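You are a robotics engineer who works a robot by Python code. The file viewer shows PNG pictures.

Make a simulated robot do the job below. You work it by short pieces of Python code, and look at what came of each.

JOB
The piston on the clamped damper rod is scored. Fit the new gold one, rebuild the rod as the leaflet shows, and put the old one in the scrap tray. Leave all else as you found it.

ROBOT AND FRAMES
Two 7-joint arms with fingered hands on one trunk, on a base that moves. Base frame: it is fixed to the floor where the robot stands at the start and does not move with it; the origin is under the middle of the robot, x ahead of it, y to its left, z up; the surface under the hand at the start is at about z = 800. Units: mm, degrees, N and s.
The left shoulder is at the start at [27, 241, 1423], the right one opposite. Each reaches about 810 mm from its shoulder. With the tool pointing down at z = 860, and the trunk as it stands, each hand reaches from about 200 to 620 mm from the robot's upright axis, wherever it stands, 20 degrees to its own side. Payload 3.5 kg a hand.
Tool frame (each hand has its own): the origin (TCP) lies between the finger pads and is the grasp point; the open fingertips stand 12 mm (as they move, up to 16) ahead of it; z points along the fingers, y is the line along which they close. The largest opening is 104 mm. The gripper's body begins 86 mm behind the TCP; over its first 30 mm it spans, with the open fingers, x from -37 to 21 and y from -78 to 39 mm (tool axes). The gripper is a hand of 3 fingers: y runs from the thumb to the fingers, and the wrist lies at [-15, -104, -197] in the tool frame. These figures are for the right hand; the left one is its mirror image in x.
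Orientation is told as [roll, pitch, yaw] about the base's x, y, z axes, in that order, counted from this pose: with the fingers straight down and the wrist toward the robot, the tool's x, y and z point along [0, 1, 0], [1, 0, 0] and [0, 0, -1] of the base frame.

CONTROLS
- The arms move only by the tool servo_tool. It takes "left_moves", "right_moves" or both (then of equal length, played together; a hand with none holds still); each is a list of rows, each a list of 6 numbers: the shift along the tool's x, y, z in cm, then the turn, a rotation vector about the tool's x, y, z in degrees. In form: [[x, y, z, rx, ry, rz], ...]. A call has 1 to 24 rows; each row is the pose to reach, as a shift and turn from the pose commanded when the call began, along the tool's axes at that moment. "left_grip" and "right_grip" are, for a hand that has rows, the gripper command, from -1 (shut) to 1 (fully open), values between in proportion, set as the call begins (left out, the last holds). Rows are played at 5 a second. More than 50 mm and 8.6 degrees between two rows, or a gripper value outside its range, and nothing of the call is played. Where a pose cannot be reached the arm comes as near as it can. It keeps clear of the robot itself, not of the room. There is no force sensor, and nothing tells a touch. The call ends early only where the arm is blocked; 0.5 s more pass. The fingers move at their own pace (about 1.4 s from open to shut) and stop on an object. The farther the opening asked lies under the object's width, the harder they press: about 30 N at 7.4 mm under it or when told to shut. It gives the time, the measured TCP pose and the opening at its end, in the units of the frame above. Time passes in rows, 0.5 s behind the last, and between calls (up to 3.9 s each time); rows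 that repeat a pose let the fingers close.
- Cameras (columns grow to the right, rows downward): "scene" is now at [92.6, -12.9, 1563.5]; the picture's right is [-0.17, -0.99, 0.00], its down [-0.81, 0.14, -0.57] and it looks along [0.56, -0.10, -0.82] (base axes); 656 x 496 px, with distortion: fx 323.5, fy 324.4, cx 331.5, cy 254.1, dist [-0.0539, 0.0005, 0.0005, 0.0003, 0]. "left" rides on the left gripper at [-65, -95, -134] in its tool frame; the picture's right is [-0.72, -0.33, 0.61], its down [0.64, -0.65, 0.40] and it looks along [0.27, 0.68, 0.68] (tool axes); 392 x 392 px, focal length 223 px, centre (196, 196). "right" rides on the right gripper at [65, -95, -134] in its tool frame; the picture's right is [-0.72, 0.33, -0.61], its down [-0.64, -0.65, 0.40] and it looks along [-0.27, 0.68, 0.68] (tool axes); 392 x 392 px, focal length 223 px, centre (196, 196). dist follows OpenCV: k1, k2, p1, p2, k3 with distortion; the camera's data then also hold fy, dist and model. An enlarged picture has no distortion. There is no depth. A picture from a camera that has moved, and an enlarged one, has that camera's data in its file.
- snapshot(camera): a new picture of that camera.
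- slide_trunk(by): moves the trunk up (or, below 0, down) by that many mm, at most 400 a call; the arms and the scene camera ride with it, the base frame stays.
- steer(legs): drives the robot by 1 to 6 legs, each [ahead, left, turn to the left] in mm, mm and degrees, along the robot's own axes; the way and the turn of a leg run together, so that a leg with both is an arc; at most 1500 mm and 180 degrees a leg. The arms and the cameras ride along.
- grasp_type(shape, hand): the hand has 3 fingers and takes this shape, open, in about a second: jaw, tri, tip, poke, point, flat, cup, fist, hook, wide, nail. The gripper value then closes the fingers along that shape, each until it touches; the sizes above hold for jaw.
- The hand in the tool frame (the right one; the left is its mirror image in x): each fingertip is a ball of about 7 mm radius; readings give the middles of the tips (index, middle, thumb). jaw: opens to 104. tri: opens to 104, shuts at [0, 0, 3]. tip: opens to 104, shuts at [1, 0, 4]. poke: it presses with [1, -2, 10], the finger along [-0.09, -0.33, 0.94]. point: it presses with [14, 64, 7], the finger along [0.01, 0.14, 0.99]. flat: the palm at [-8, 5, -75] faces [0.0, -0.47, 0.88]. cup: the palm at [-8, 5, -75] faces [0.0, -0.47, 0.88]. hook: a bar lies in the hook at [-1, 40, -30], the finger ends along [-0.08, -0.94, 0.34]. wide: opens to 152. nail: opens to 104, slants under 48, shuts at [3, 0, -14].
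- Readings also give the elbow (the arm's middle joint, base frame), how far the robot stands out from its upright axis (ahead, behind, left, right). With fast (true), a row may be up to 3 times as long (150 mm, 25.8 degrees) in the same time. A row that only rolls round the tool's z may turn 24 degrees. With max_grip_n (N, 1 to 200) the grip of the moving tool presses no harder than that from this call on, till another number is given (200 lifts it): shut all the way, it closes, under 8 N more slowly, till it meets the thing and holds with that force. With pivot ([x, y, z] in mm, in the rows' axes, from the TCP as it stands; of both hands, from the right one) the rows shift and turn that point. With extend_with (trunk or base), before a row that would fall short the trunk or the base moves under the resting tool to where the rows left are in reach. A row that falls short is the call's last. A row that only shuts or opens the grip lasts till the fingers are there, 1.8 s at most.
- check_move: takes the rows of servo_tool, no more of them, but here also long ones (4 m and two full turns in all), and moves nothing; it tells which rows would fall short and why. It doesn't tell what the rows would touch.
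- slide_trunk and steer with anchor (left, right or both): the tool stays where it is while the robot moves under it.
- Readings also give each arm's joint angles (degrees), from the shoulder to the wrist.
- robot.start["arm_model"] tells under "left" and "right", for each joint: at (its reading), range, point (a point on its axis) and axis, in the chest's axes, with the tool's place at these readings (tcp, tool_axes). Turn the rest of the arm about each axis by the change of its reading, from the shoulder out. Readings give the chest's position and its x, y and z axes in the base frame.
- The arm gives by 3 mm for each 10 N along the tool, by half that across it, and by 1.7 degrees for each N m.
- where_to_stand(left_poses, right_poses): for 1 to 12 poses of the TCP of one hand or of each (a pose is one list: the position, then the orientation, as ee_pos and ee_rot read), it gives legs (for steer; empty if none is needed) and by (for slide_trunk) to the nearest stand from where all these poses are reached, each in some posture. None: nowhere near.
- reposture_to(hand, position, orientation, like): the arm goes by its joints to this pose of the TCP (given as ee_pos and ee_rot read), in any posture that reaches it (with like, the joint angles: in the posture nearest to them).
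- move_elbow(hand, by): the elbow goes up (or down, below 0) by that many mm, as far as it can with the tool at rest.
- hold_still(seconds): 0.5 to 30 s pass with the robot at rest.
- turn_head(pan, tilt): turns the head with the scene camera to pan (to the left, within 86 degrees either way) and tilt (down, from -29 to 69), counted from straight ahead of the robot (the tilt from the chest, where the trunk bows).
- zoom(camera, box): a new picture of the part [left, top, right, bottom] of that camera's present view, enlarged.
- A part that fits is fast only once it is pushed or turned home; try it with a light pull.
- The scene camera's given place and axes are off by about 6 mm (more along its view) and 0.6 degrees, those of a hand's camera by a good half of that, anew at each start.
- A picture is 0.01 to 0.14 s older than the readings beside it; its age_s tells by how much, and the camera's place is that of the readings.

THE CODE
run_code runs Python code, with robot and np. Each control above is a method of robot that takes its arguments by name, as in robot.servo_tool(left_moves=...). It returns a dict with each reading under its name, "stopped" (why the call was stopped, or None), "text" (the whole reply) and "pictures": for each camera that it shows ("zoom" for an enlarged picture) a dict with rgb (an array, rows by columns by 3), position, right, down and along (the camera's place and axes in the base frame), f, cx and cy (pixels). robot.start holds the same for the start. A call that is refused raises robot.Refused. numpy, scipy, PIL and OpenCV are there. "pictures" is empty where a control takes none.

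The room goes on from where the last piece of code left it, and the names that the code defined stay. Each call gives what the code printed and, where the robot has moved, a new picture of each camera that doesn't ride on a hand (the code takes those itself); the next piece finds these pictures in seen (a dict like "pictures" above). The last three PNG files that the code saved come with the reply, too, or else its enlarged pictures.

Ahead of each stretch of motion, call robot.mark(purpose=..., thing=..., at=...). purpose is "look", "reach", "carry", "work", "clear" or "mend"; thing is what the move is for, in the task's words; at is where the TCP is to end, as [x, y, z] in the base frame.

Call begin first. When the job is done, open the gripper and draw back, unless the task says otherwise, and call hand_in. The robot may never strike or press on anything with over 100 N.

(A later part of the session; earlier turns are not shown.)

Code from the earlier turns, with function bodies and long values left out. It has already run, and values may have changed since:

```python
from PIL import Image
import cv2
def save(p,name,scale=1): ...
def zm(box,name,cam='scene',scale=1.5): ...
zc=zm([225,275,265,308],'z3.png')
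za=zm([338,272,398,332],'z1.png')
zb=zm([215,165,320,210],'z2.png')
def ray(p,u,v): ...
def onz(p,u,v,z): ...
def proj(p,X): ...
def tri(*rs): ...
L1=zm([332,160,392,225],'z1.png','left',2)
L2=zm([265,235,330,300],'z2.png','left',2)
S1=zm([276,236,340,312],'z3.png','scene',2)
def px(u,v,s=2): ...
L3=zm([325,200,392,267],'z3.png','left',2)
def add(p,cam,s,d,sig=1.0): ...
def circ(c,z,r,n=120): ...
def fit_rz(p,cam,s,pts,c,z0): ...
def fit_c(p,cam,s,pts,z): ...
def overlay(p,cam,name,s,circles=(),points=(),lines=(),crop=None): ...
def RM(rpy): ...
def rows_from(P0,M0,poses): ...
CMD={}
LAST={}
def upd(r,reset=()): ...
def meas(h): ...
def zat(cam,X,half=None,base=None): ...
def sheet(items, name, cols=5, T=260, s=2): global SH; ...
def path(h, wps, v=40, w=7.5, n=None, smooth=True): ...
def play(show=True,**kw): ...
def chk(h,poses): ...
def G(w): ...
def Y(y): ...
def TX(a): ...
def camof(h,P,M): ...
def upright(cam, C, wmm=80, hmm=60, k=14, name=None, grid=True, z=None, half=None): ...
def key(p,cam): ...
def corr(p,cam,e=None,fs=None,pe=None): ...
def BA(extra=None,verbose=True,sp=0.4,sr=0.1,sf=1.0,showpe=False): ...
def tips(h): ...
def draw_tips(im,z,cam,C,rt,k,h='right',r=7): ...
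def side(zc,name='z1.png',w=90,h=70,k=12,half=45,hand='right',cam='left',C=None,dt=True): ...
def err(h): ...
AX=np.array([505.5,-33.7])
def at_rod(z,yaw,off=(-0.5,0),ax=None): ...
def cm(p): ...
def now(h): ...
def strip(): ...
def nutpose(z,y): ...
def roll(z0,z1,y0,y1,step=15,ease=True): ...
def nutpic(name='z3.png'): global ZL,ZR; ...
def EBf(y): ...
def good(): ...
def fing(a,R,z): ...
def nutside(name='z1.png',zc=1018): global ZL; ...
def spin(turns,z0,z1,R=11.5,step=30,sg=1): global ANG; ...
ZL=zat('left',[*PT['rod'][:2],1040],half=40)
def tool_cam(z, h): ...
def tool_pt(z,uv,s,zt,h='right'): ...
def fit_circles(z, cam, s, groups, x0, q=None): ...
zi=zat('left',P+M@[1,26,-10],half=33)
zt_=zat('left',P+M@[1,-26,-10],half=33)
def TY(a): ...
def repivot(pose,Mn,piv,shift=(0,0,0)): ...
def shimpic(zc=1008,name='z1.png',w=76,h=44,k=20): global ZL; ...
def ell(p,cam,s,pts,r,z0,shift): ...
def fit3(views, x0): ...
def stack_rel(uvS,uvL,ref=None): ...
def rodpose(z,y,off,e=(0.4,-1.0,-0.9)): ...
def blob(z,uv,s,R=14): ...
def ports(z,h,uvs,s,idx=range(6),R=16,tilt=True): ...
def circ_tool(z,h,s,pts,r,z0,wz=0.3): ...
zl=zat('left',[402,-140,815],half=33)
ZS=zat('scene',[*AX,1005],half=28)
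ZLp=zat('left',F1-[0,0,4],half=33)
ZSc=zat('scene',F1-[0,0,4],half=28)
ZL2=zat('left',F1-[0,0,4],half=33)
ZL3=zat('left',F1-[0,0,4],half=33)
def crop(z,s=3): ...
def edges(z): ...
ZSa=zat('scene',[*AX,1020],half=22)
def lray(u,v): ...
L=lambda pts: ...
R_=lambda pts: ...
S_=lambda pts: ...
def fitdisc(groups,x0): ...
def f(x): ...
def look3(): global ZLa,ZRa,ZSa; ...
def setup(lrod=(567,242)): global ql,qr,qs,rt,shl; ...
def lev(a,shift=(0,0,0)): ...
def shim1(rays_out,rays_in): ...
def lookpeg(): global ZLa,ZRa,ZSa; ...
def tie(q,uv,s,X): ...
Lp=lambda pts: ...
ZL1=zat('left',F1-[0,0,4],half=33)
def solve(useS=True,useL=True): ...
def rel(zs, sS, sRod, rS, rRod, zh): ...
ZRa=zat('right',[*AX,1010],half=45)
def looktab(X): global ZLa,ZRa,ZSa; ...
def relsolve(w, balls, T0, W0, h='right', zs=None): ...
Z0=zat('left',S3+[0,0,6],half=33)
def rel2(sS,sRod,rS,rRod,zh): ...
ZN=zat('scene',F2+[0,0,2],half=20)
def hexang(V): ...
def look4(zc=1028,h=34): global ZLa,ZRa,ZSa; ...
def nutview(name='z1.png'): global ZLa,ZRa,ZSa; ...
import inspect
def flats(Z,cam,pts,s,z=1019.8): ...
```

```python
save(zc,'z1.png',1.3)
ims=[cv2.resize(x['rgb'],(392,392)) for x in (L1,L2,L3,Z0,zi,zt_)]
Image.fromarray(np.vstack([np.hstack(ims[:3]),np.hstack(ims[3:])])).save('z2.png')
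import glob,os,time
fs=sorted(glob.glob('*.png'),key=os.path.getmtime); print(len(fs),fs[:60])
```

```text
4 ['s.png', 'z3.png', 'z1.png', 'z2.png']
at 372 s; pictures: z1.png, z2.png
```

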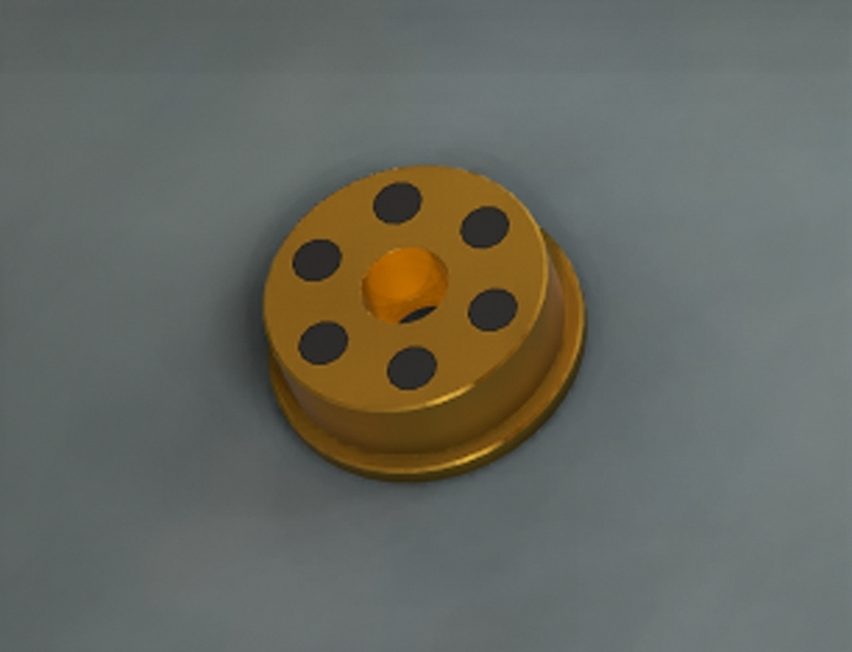

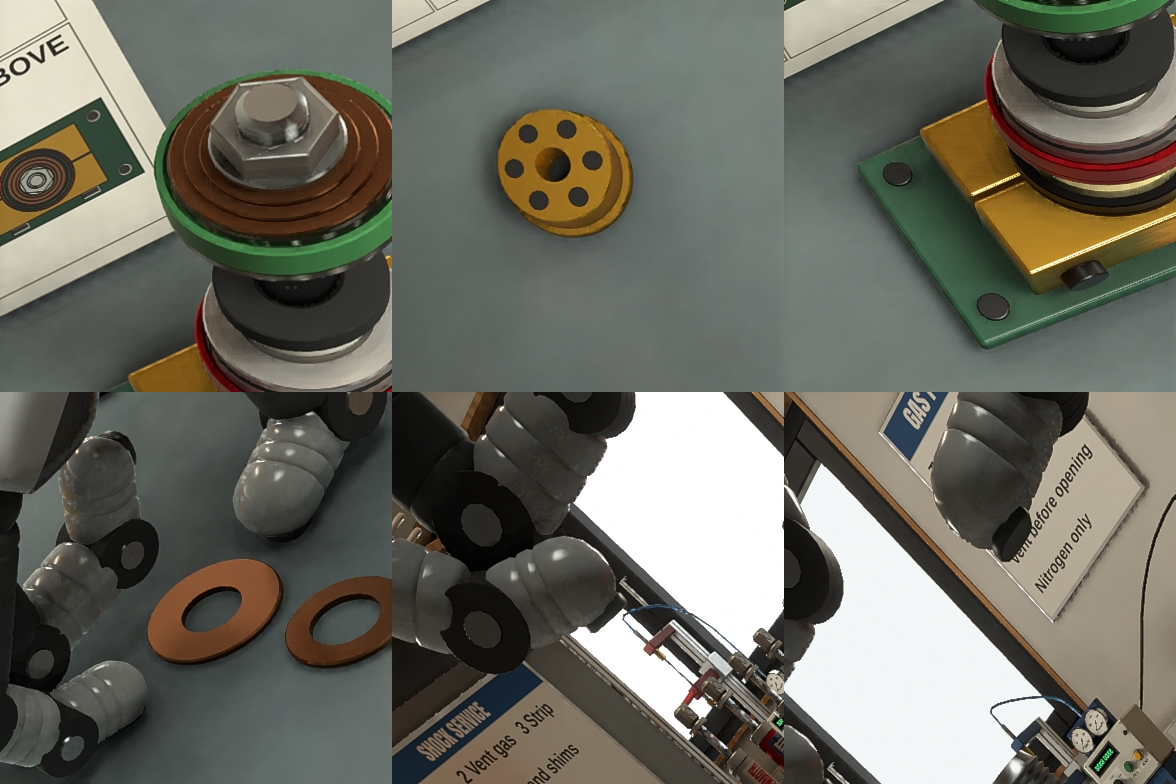

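```python
im=cv2.resize(L1['rgb'][50:220,180:370],None,fx=5,fy=5,interpolation=cv2.INTER_CUBIC); Image.fromarray(im).save('z1.png')
ims=[cv2.resize(x['rgb'],(392,392)) for x in (ZL,ZLp,zl,ZL1,ZL2,ZL3)]
Image.fromarray(np.vstack([np.hstack(ims[:3]),np.hstack(ims[3:])])).save('z2.png')
ims=[cv2.resize(x['rgb'],(492,376)) for x in (za,zb,S1,ZS,ZN,ZSc)]
Image.fromarray(np.vstack([np.hstack(ims[:3]),np.hstack(ims[3:])])).save('z3.png')
```

```text
at 372 s; pictures: z1.png, z2.png, z3.png
```

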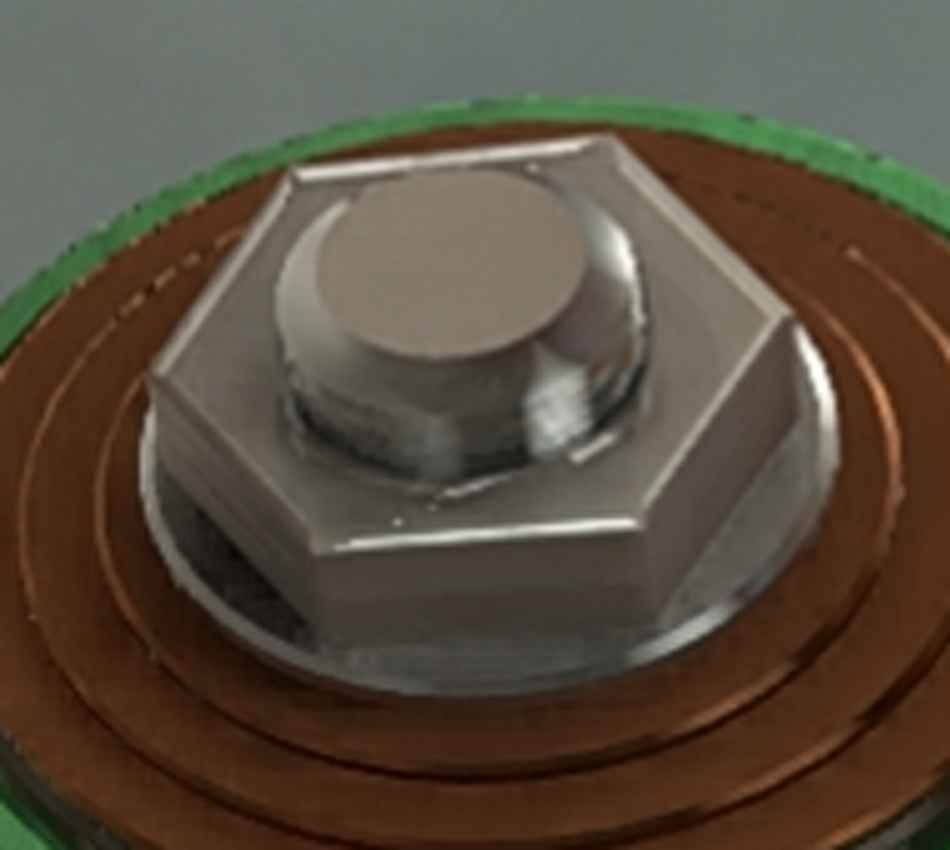

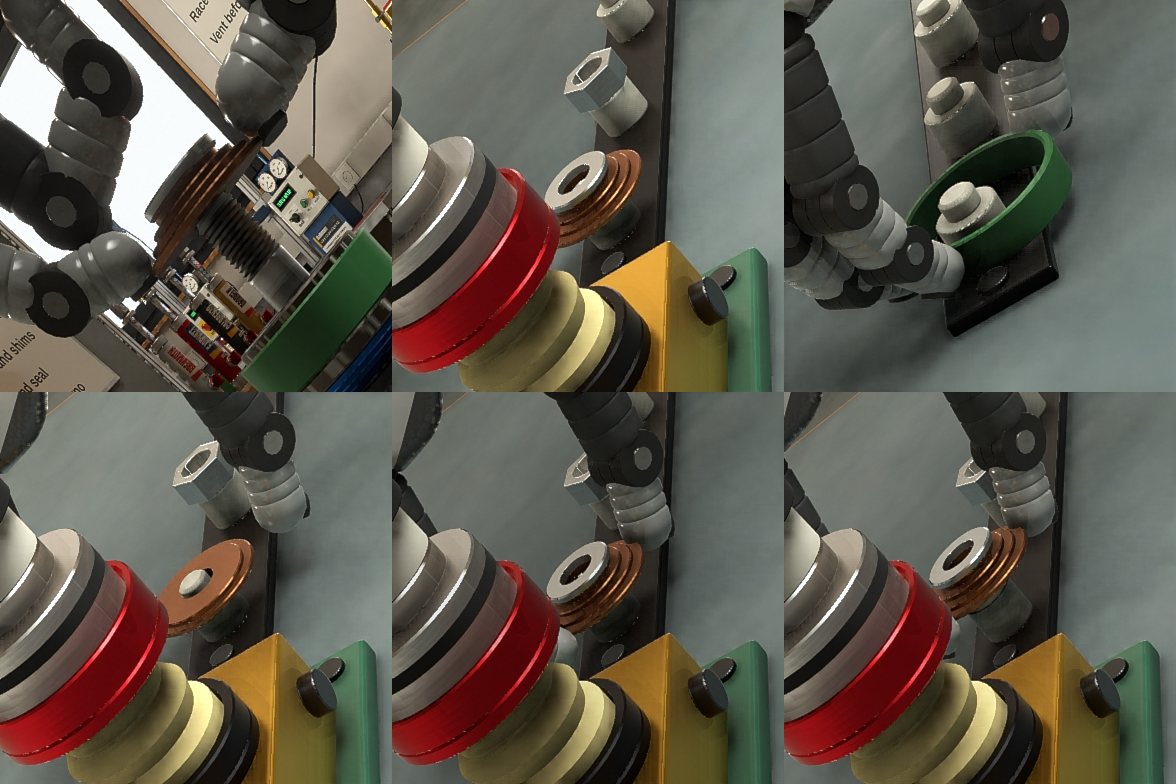

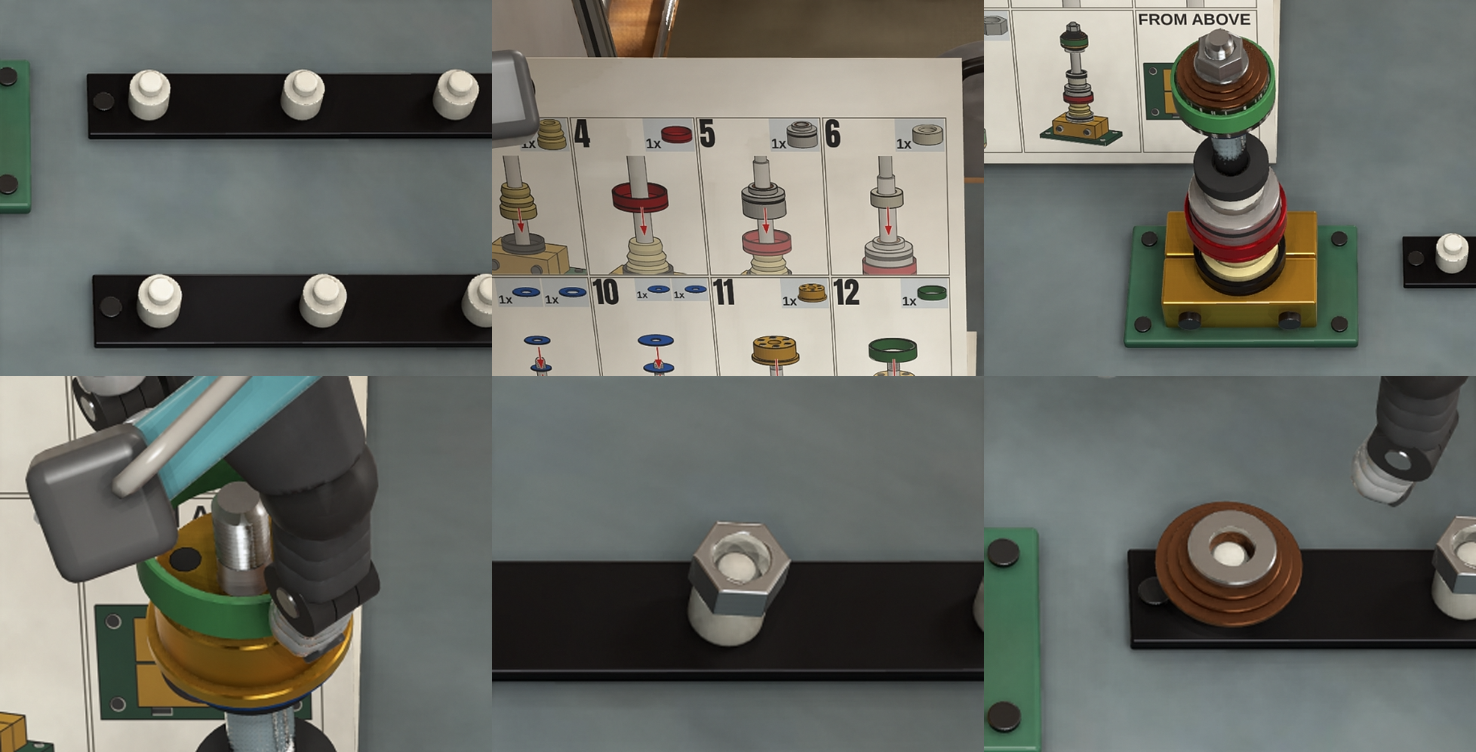

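```python
flats(L1,'left',[(180+u/5,50+v/5) for u,v in [(315,550),(640,528),(790,318),(612,135),(292,172),(150,378),(315,550)]],1,z=1019.7)
robot.mark(purpose='work',thing='nut on the damper rod',at=[float(x) for x in nutpose(1018.6,-6)[0]])
r=play(right=[CMD['right'],nutpose(1018.6,-6),nutpose(1018.6,-6)],right_grip=G(30))
print(tips('right')-[*AX,0])
nutview()
```

```text
[[-3.8, 10.4], [-10.7, 2.2], [-7.1, -7.7], [3.5, -9.8], [10.3, -1.3], [6.5, 8.8], [-3.8, 10.4]] [19.5 19.9 19.1 21.  20.7 21. ] [10.7 10.6 10.8 10.9 10.8 10.4]
right pos [506.0, -33.8, 1020.5] rot [0.3, -0.4, -6.1] err [0.37 0.32 1.4 ] w 28.5 tips [[0.2, 22.8, 4.8], [-9.1, -4.0, -47.9], [0.2, -22.7, 2.2]] J [88.8, 16.8, -104.7, 97.7, 45.0, -76.7, 98.4] elbow [334.8, -301.8, 1294.0] chest [19.2, 0.3, 1323.1]
[[  23.23   -2.3  1015.86]
 [  -4.8    -8.94 1068.32]
 [ -22.03    2.52 1018.14]]
at 374 s; pictures: scene, z1.png, z2.png, z3.png
```

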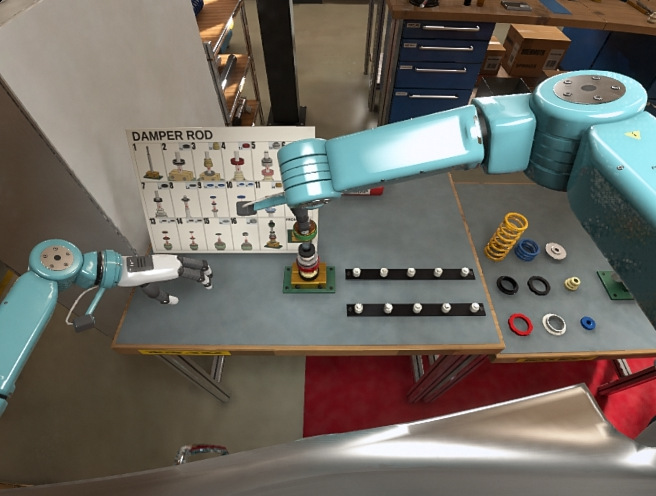

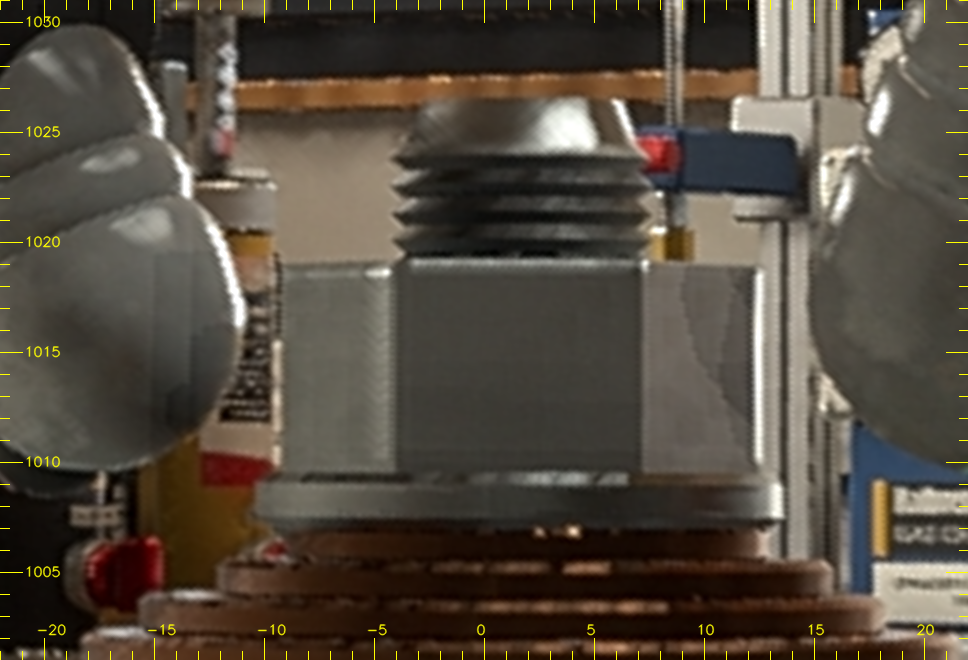

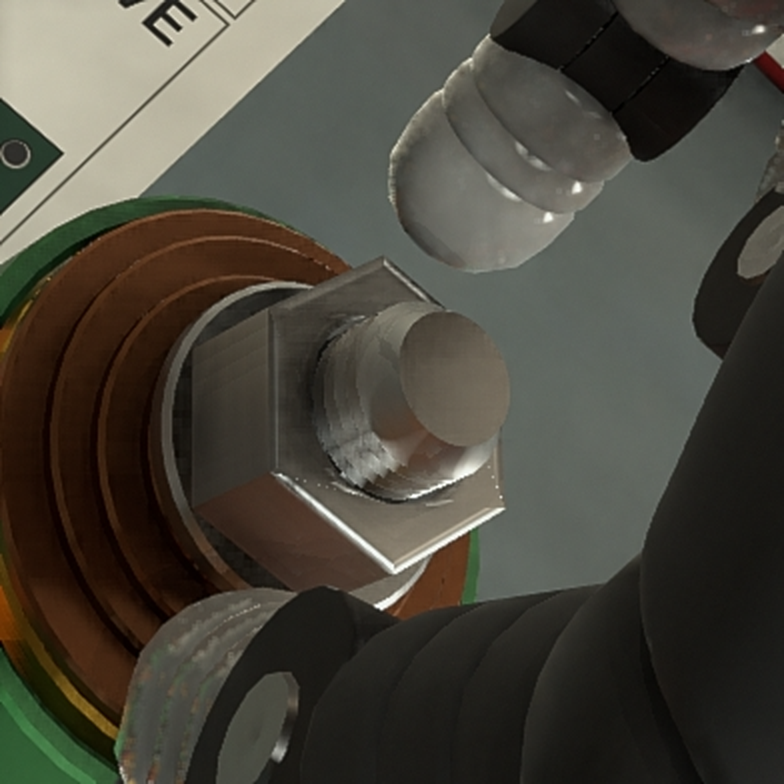

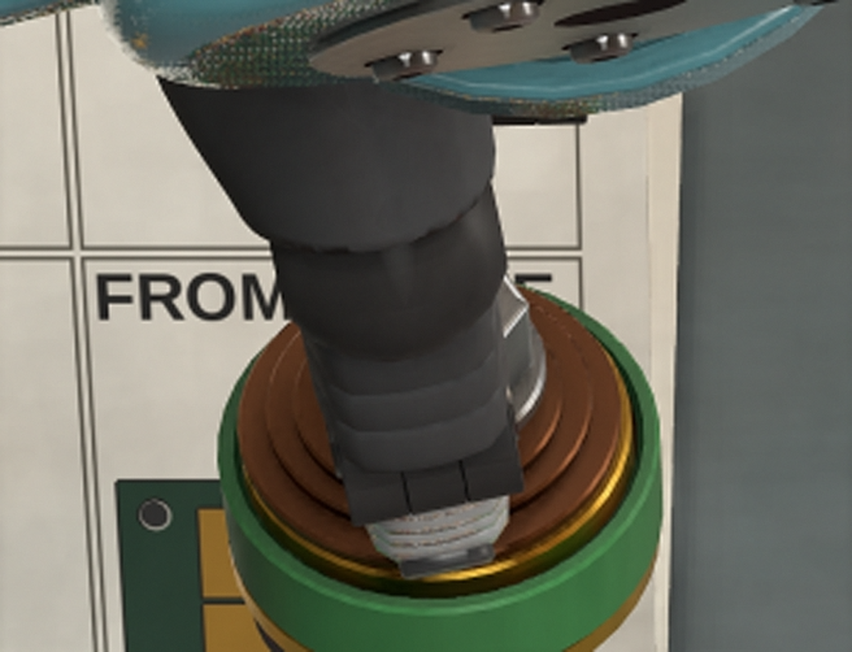

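```python
robot.mark(purpose='work',thing='nut on the damper rod',at=[float(x) for x in nutpose(1018.2,-50)[0]])
r=play(right=[nutpose(1018.2,-6)],right_grip=-1,max_grip_n=12)
print(good(), tips('right')-[*AX,0])
if good():
    r=play(right=roll(1018.2,1018.2,-6,-50,step=5))
    print(good(), tips('right')-[*AX,0])
nutview()
```

```text
right pos [507.5, -35.5, 1019.5] rot [0.4, -0.5, -6.3] err [ 1.87 -1.38  0.8 ] w 7.9 tips [[1.7, 7.6, 3.4], [-9.0, -3.5, -48.7], [-0.1, -13.6, 2.7]] J [88.7, 16.8, -104.7, 97.3, 45.0, -76.6, 98.3] elbow [338.3, -299.5, 1295.1] chest [19.4, -0.0, 1323.1]
True [[   9.77   -0.92 1016.18]
 [  -2.93  -10.65 1068.1 ]
 [ -11.5    -0.39 1016.68]]
right pos [509.2, -34.7, 1028.5] rot [0.8, -0.5, -50.1] err [ 3.73 -1.83  9.8 ] w 6.1 tips [[1.9, 5.6, 3.7], [-9.0, -1.2, -59.1], [-5.2, -10.8, 2.9]] J [84.9, 2.5, -97.8, 78.4, 53.2, -102.9, 126.5] elbow [337.2, -226.1, 1273.4] chest [18.5, -0.5, 1321.5]
False [[   8.81   -4.07 1024.88]
 [  -4.94   -5.99 1087.46]
 [  -7.17    3.96 1025.43]]
at 377 s; pictures: scene, z1.png, z2.png, z3.png
```

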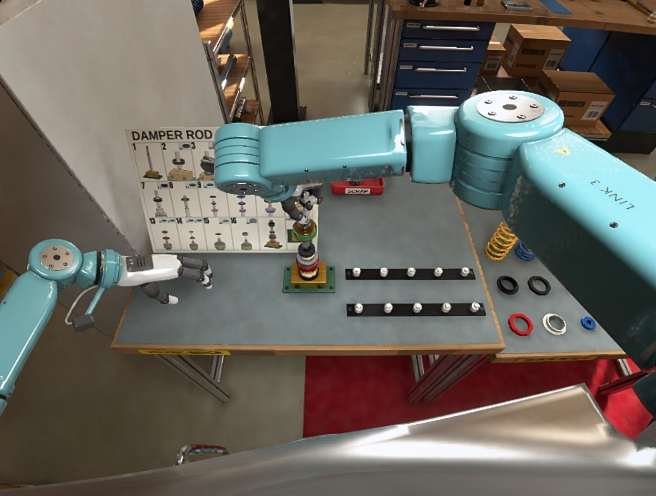

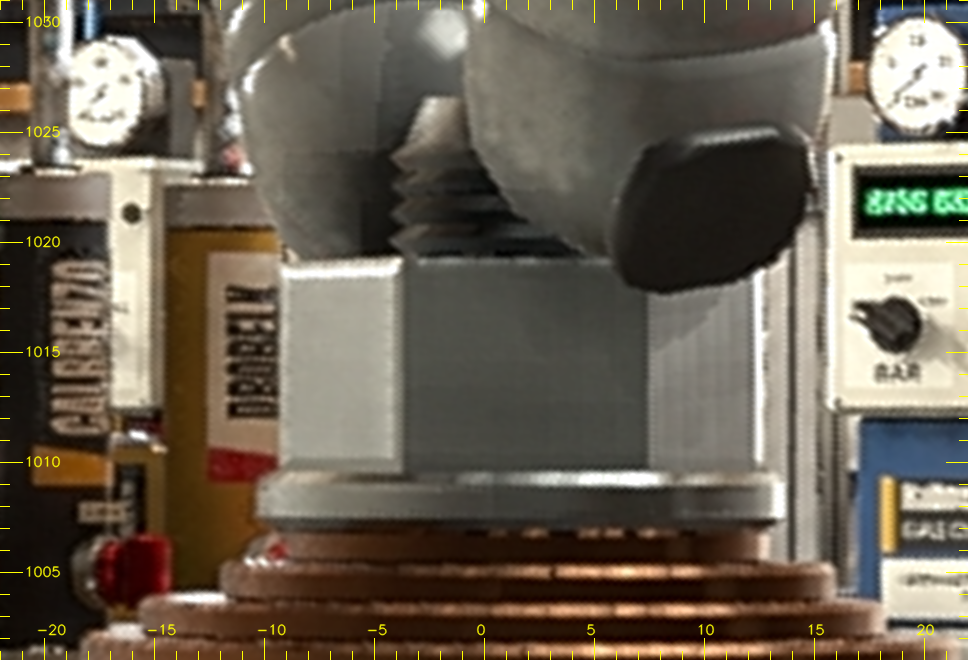

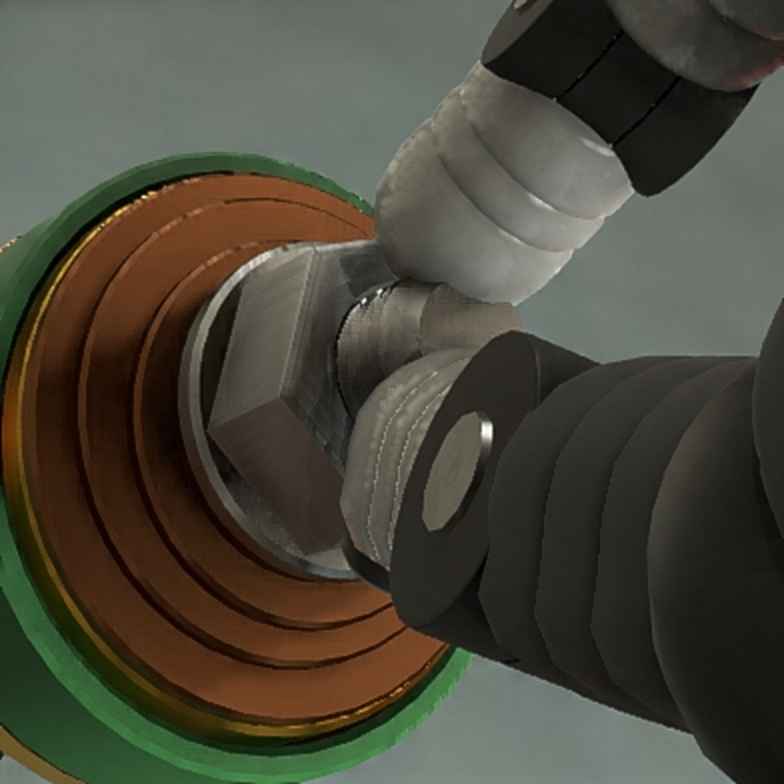

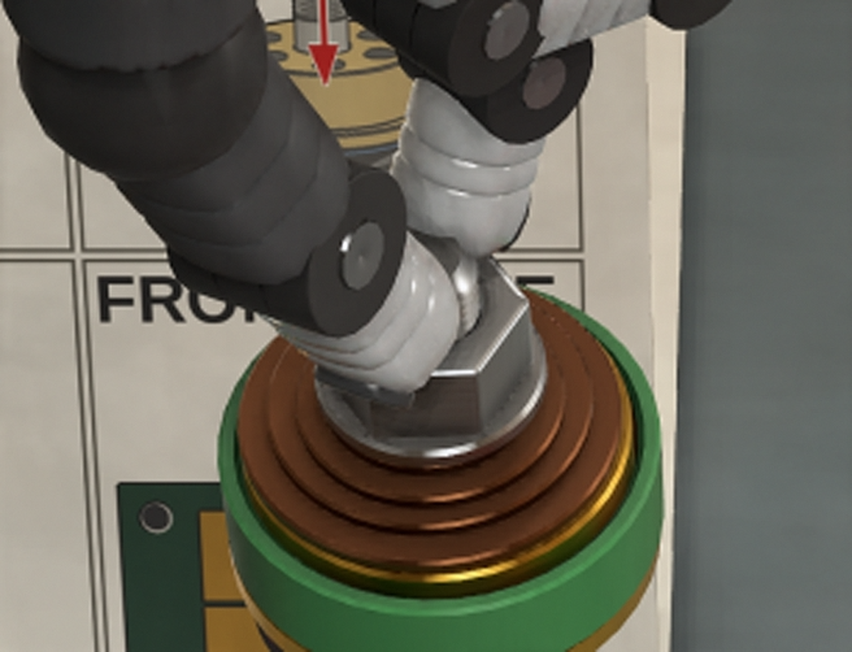

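```python
robot.mark(purpose='mend',thing='nut on the damper rod',at=[float(x) for x in nutpose(1019,-5)[0]])
r=play(right=[nutpose(1027,-50),nutpose(1027,-48),nutpose(1026,-42)]+roll(1026,1019,-42,-5,step=10),right_grip=G(36),max_grip_n=13)
print(tips('right')-[*AX,0])
nutview()
```

```text
right pos [506.2, -34.4, 1020.9] rot [0.2, -0.3, -5.2] err [ 0.57 -0.25  1.4 ] w 39.3 tips [[0.3, 25.5, 3.1], [-9.2, -4.2, -47.9], [0.0, -25.3, 3.5]] J [89.0, 17.1, -104.5, 97.7, 45.4, -76.3, 97.1] elbow [336.4, -301.6, 1293.4] chest [18.9, -0.2, 1321.6]
[[  26.14   -2.7  1017.93]
 [  -4.58   -9.63 1068.74]
 [ -24.48    1.6  1017.27]]
at 379 s; pictures: scene, z1.png, z2.png, z3.png
```

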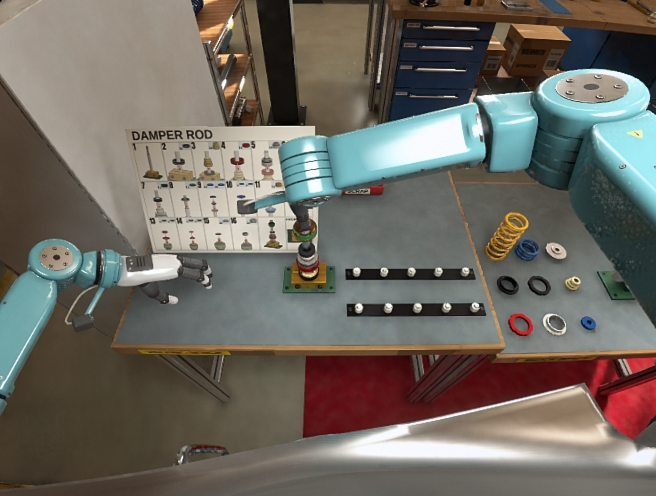

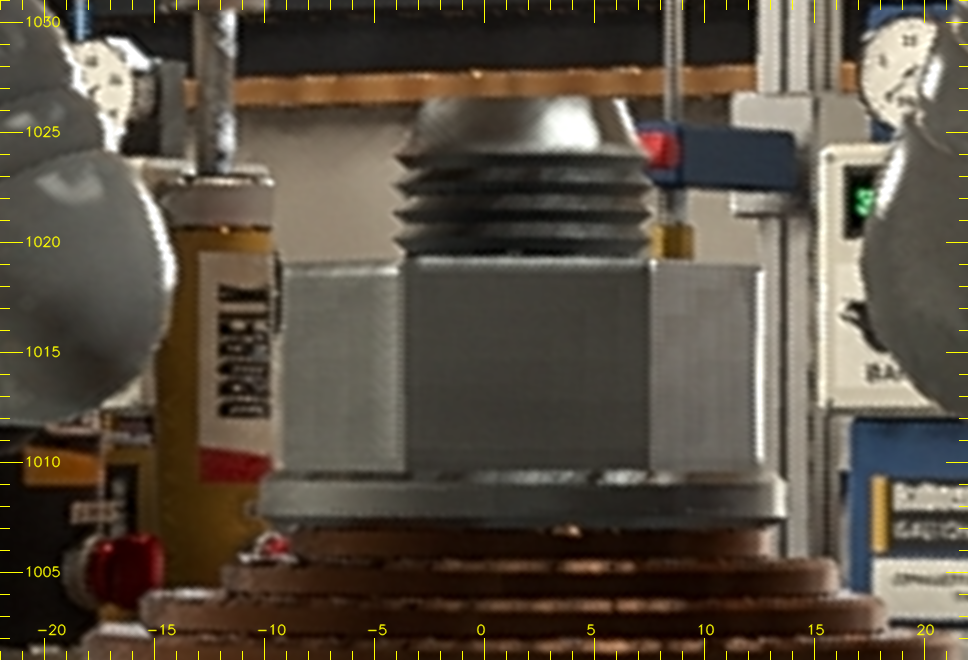

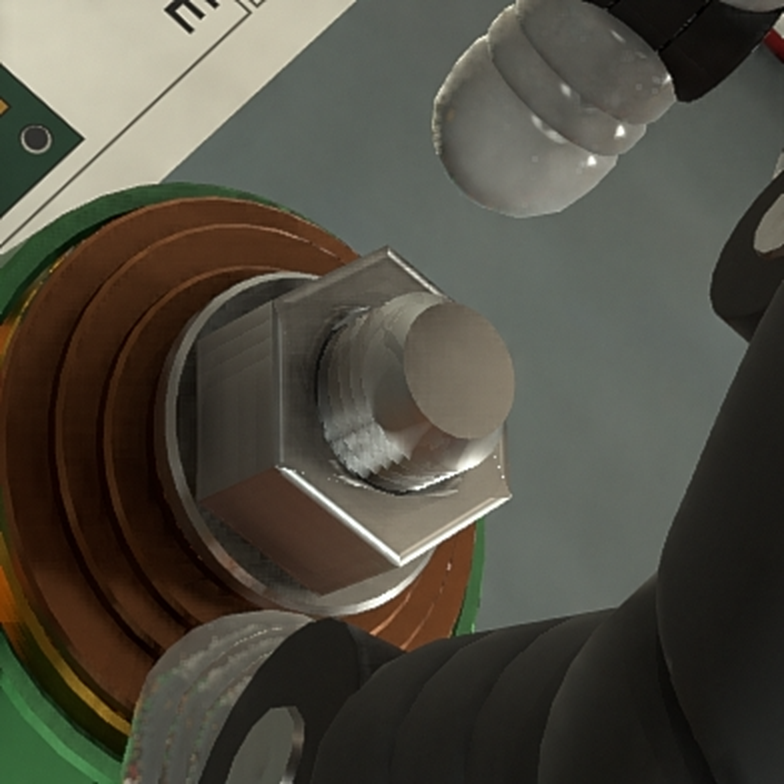

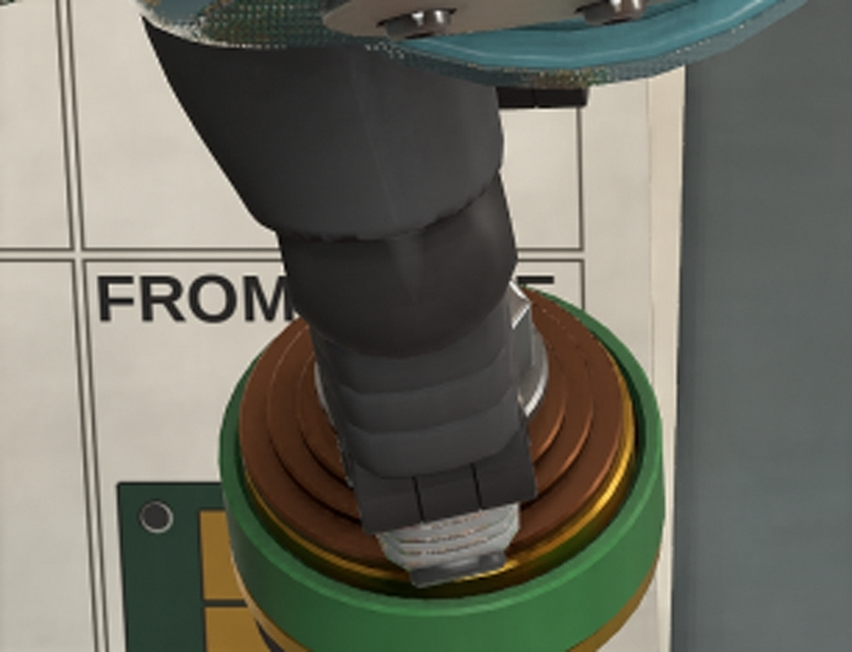

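```python
robot.mark(purpose='reach',thing='nut on the damper rod',at=[float(x) for x in nutpose(1016.6,-5)[0]])
r=play(right=[nutpose(1016.6,-5)]*2,right_grip=G(24),max_grip_n=13)
print(tips('right')-[*AX,0])
nutview()
```

```text
right pos [506.5, -34.1, 1018.8] rot [0.3, -0.2, -5.4] err [0.87 0.05 1.7 ] w 29.8 tips [[0.3, 21.5, 4.2], [-9.2, -4.2, -47.9], [0.1, -20.8, 2.8]] J [88.7, 17.0, -104.6, 97.5, 45.1, -76.2, 97.3] elbow [331.0, -302.8, 1290.6] chest [18.9, -0.4, 1321.6]
[[  22.45   -2.1  1014.68]
 [  -4.24   -9.4  1066.64]
 [ -19.69    1.67 1015.93]]
at 380 s; pictures: scene, z1.png, z2.png, z3.png
```

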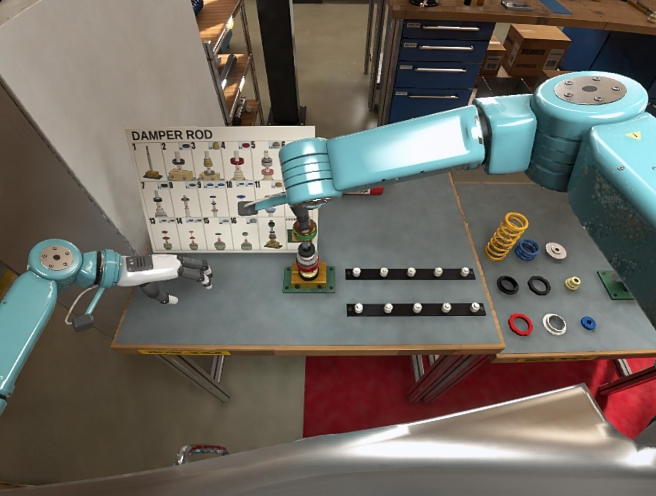

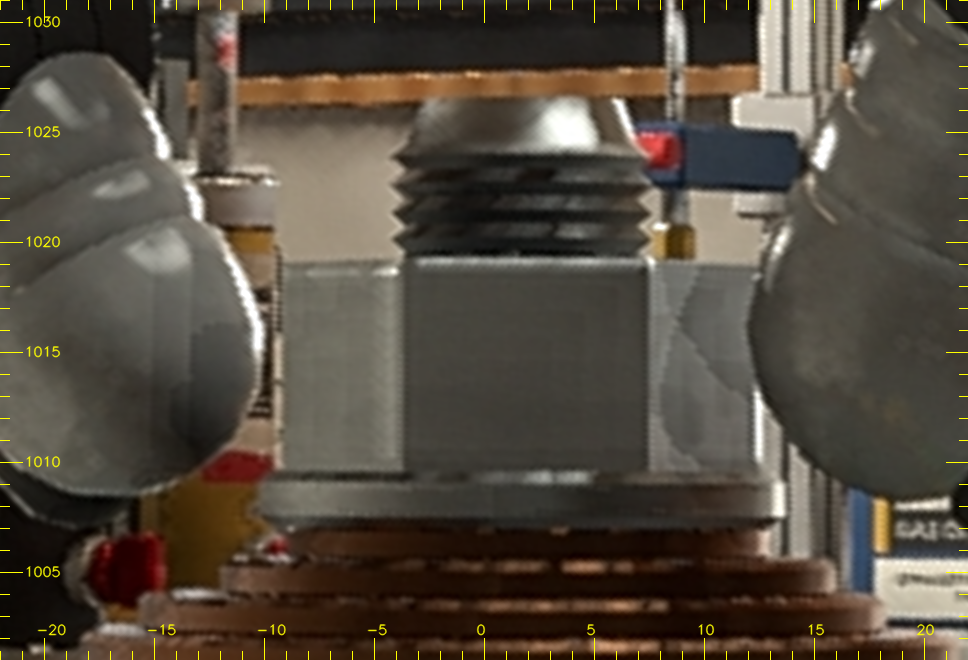

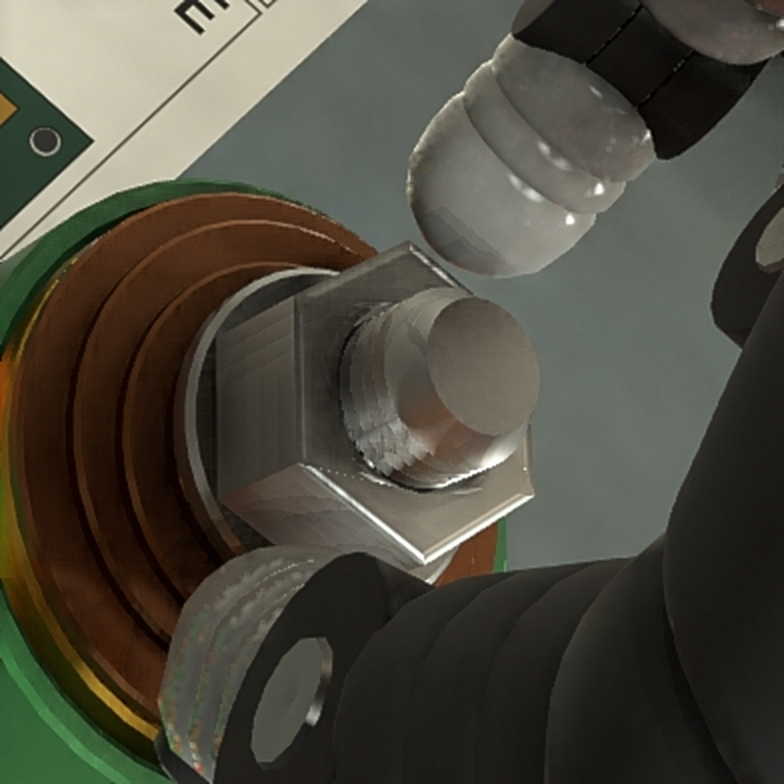

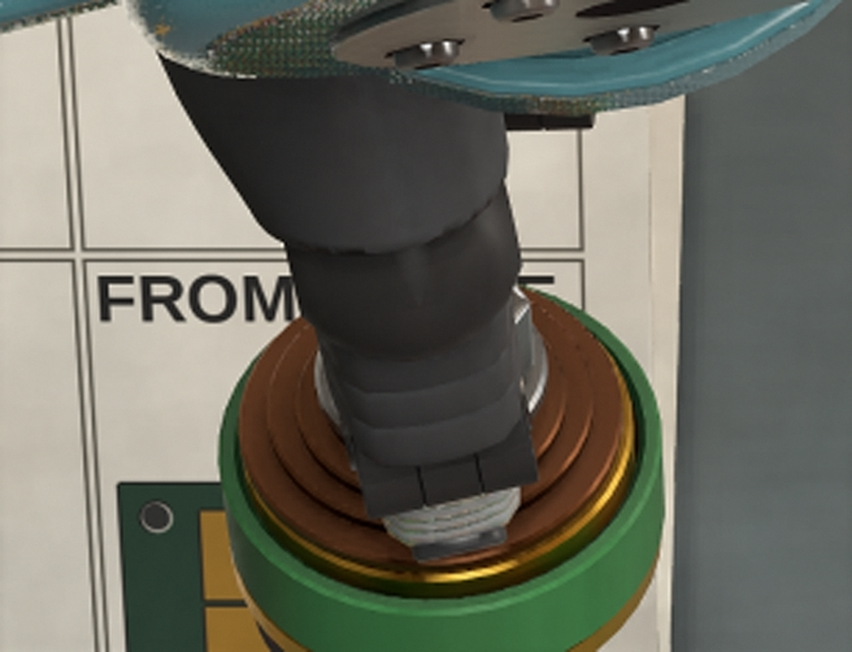

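```python
robot.mark(purpose='work',thing='nut on the damper rod',at=[float(x) for x in nutpose(1016.6,-45)[0]])
r=play(right=[CMD['right']],right_grip=G(14),max_grip_n=13)
t=np.array(LAST['right_fingertips']); sep=t[0,1]-t[2,1]
print(good(), sep, tips('right')-[*AX,0])
if good() and 25.5<sep<30.5:
    r=play(right=roll(1016.6,1016.6,-5,-40,step=5))
    print(good(), tips('right')-[*AX,0])
nutview()
```

```text
right pos [506.4, -33.9, 1019.3] rot [0.3, -0.2, -5.4] err [0.77 0.25 2.2 ] w 15.1 tips [[1.1, 10.5, 3.0], [-9.0, -2.1, -57.3], [0.6, -12.8, 1.8]] J [88.7, 17.0, -104.6, 97.4, 45.2, -76.1, 97.2] elbow [331.0, -302.8, 1290.6] chest [18.4, -0.3, 1321.6]
True 23.3 [[  11.47   -0.08 1016.34]
 [  -2.26   -9.24 1076.54]
 [ -11.78    1.61 1017.46]]
at 382 s; pictures: scene, z1.png, z2.png, z3.png
```

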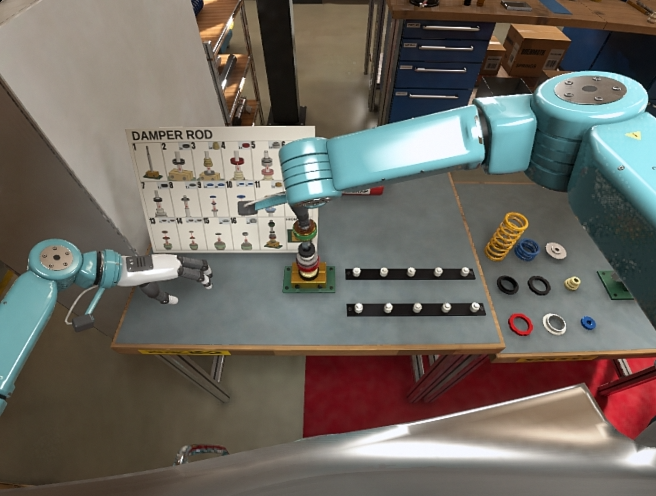

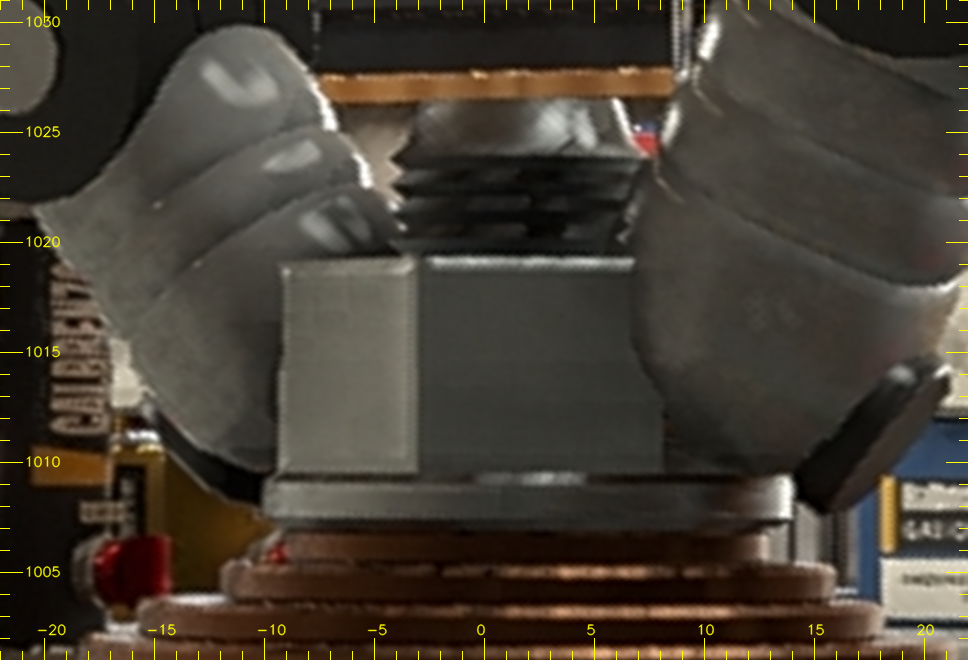

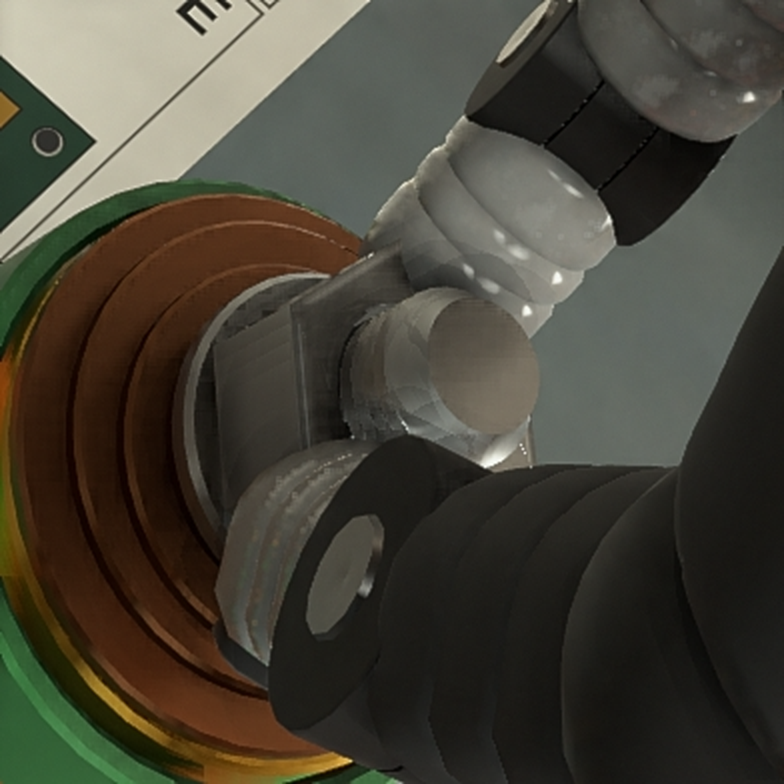

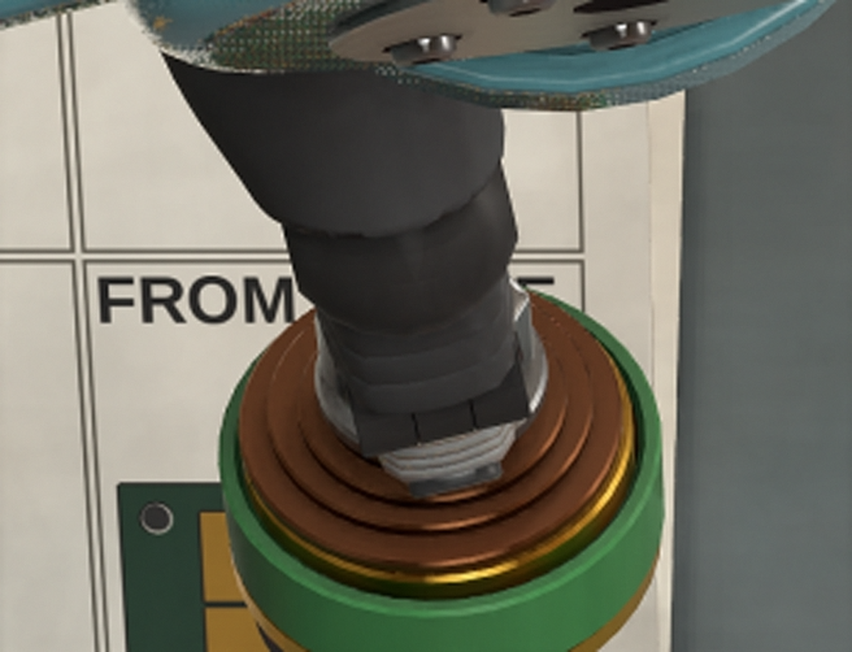

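```python
r=play(right=roll(1016.6,1016.6,-5,-40,step=5))
print(good(), tips('right')-[*AX,0])
nutview()
```

```text
right pos [507.6, -33.6, 1016.9] rot [0.5, 0.1, -40.0] err [ 1.95 -0.7  -0.2 ] w 14.0 tips [[1.1, 10.5, 3.0], [-9.3, -3.4, -55.0], [0.3, -14.2, 2.7]] J [84.3, 5.5, -99.6, 83.0, 50.3, -97.1, 120.5] elbow [334.9, -240.4, 1274.5] chest [19.3, -0.1, 1324.7]
True [[  10.86   -5.78 1013.89]
 [  -6.72   -5.27 1071.82]
 [  -8.57    9.48 1014.23]]
at 384 s; pictures: scene, z1.png, z2.png, z3.png
```

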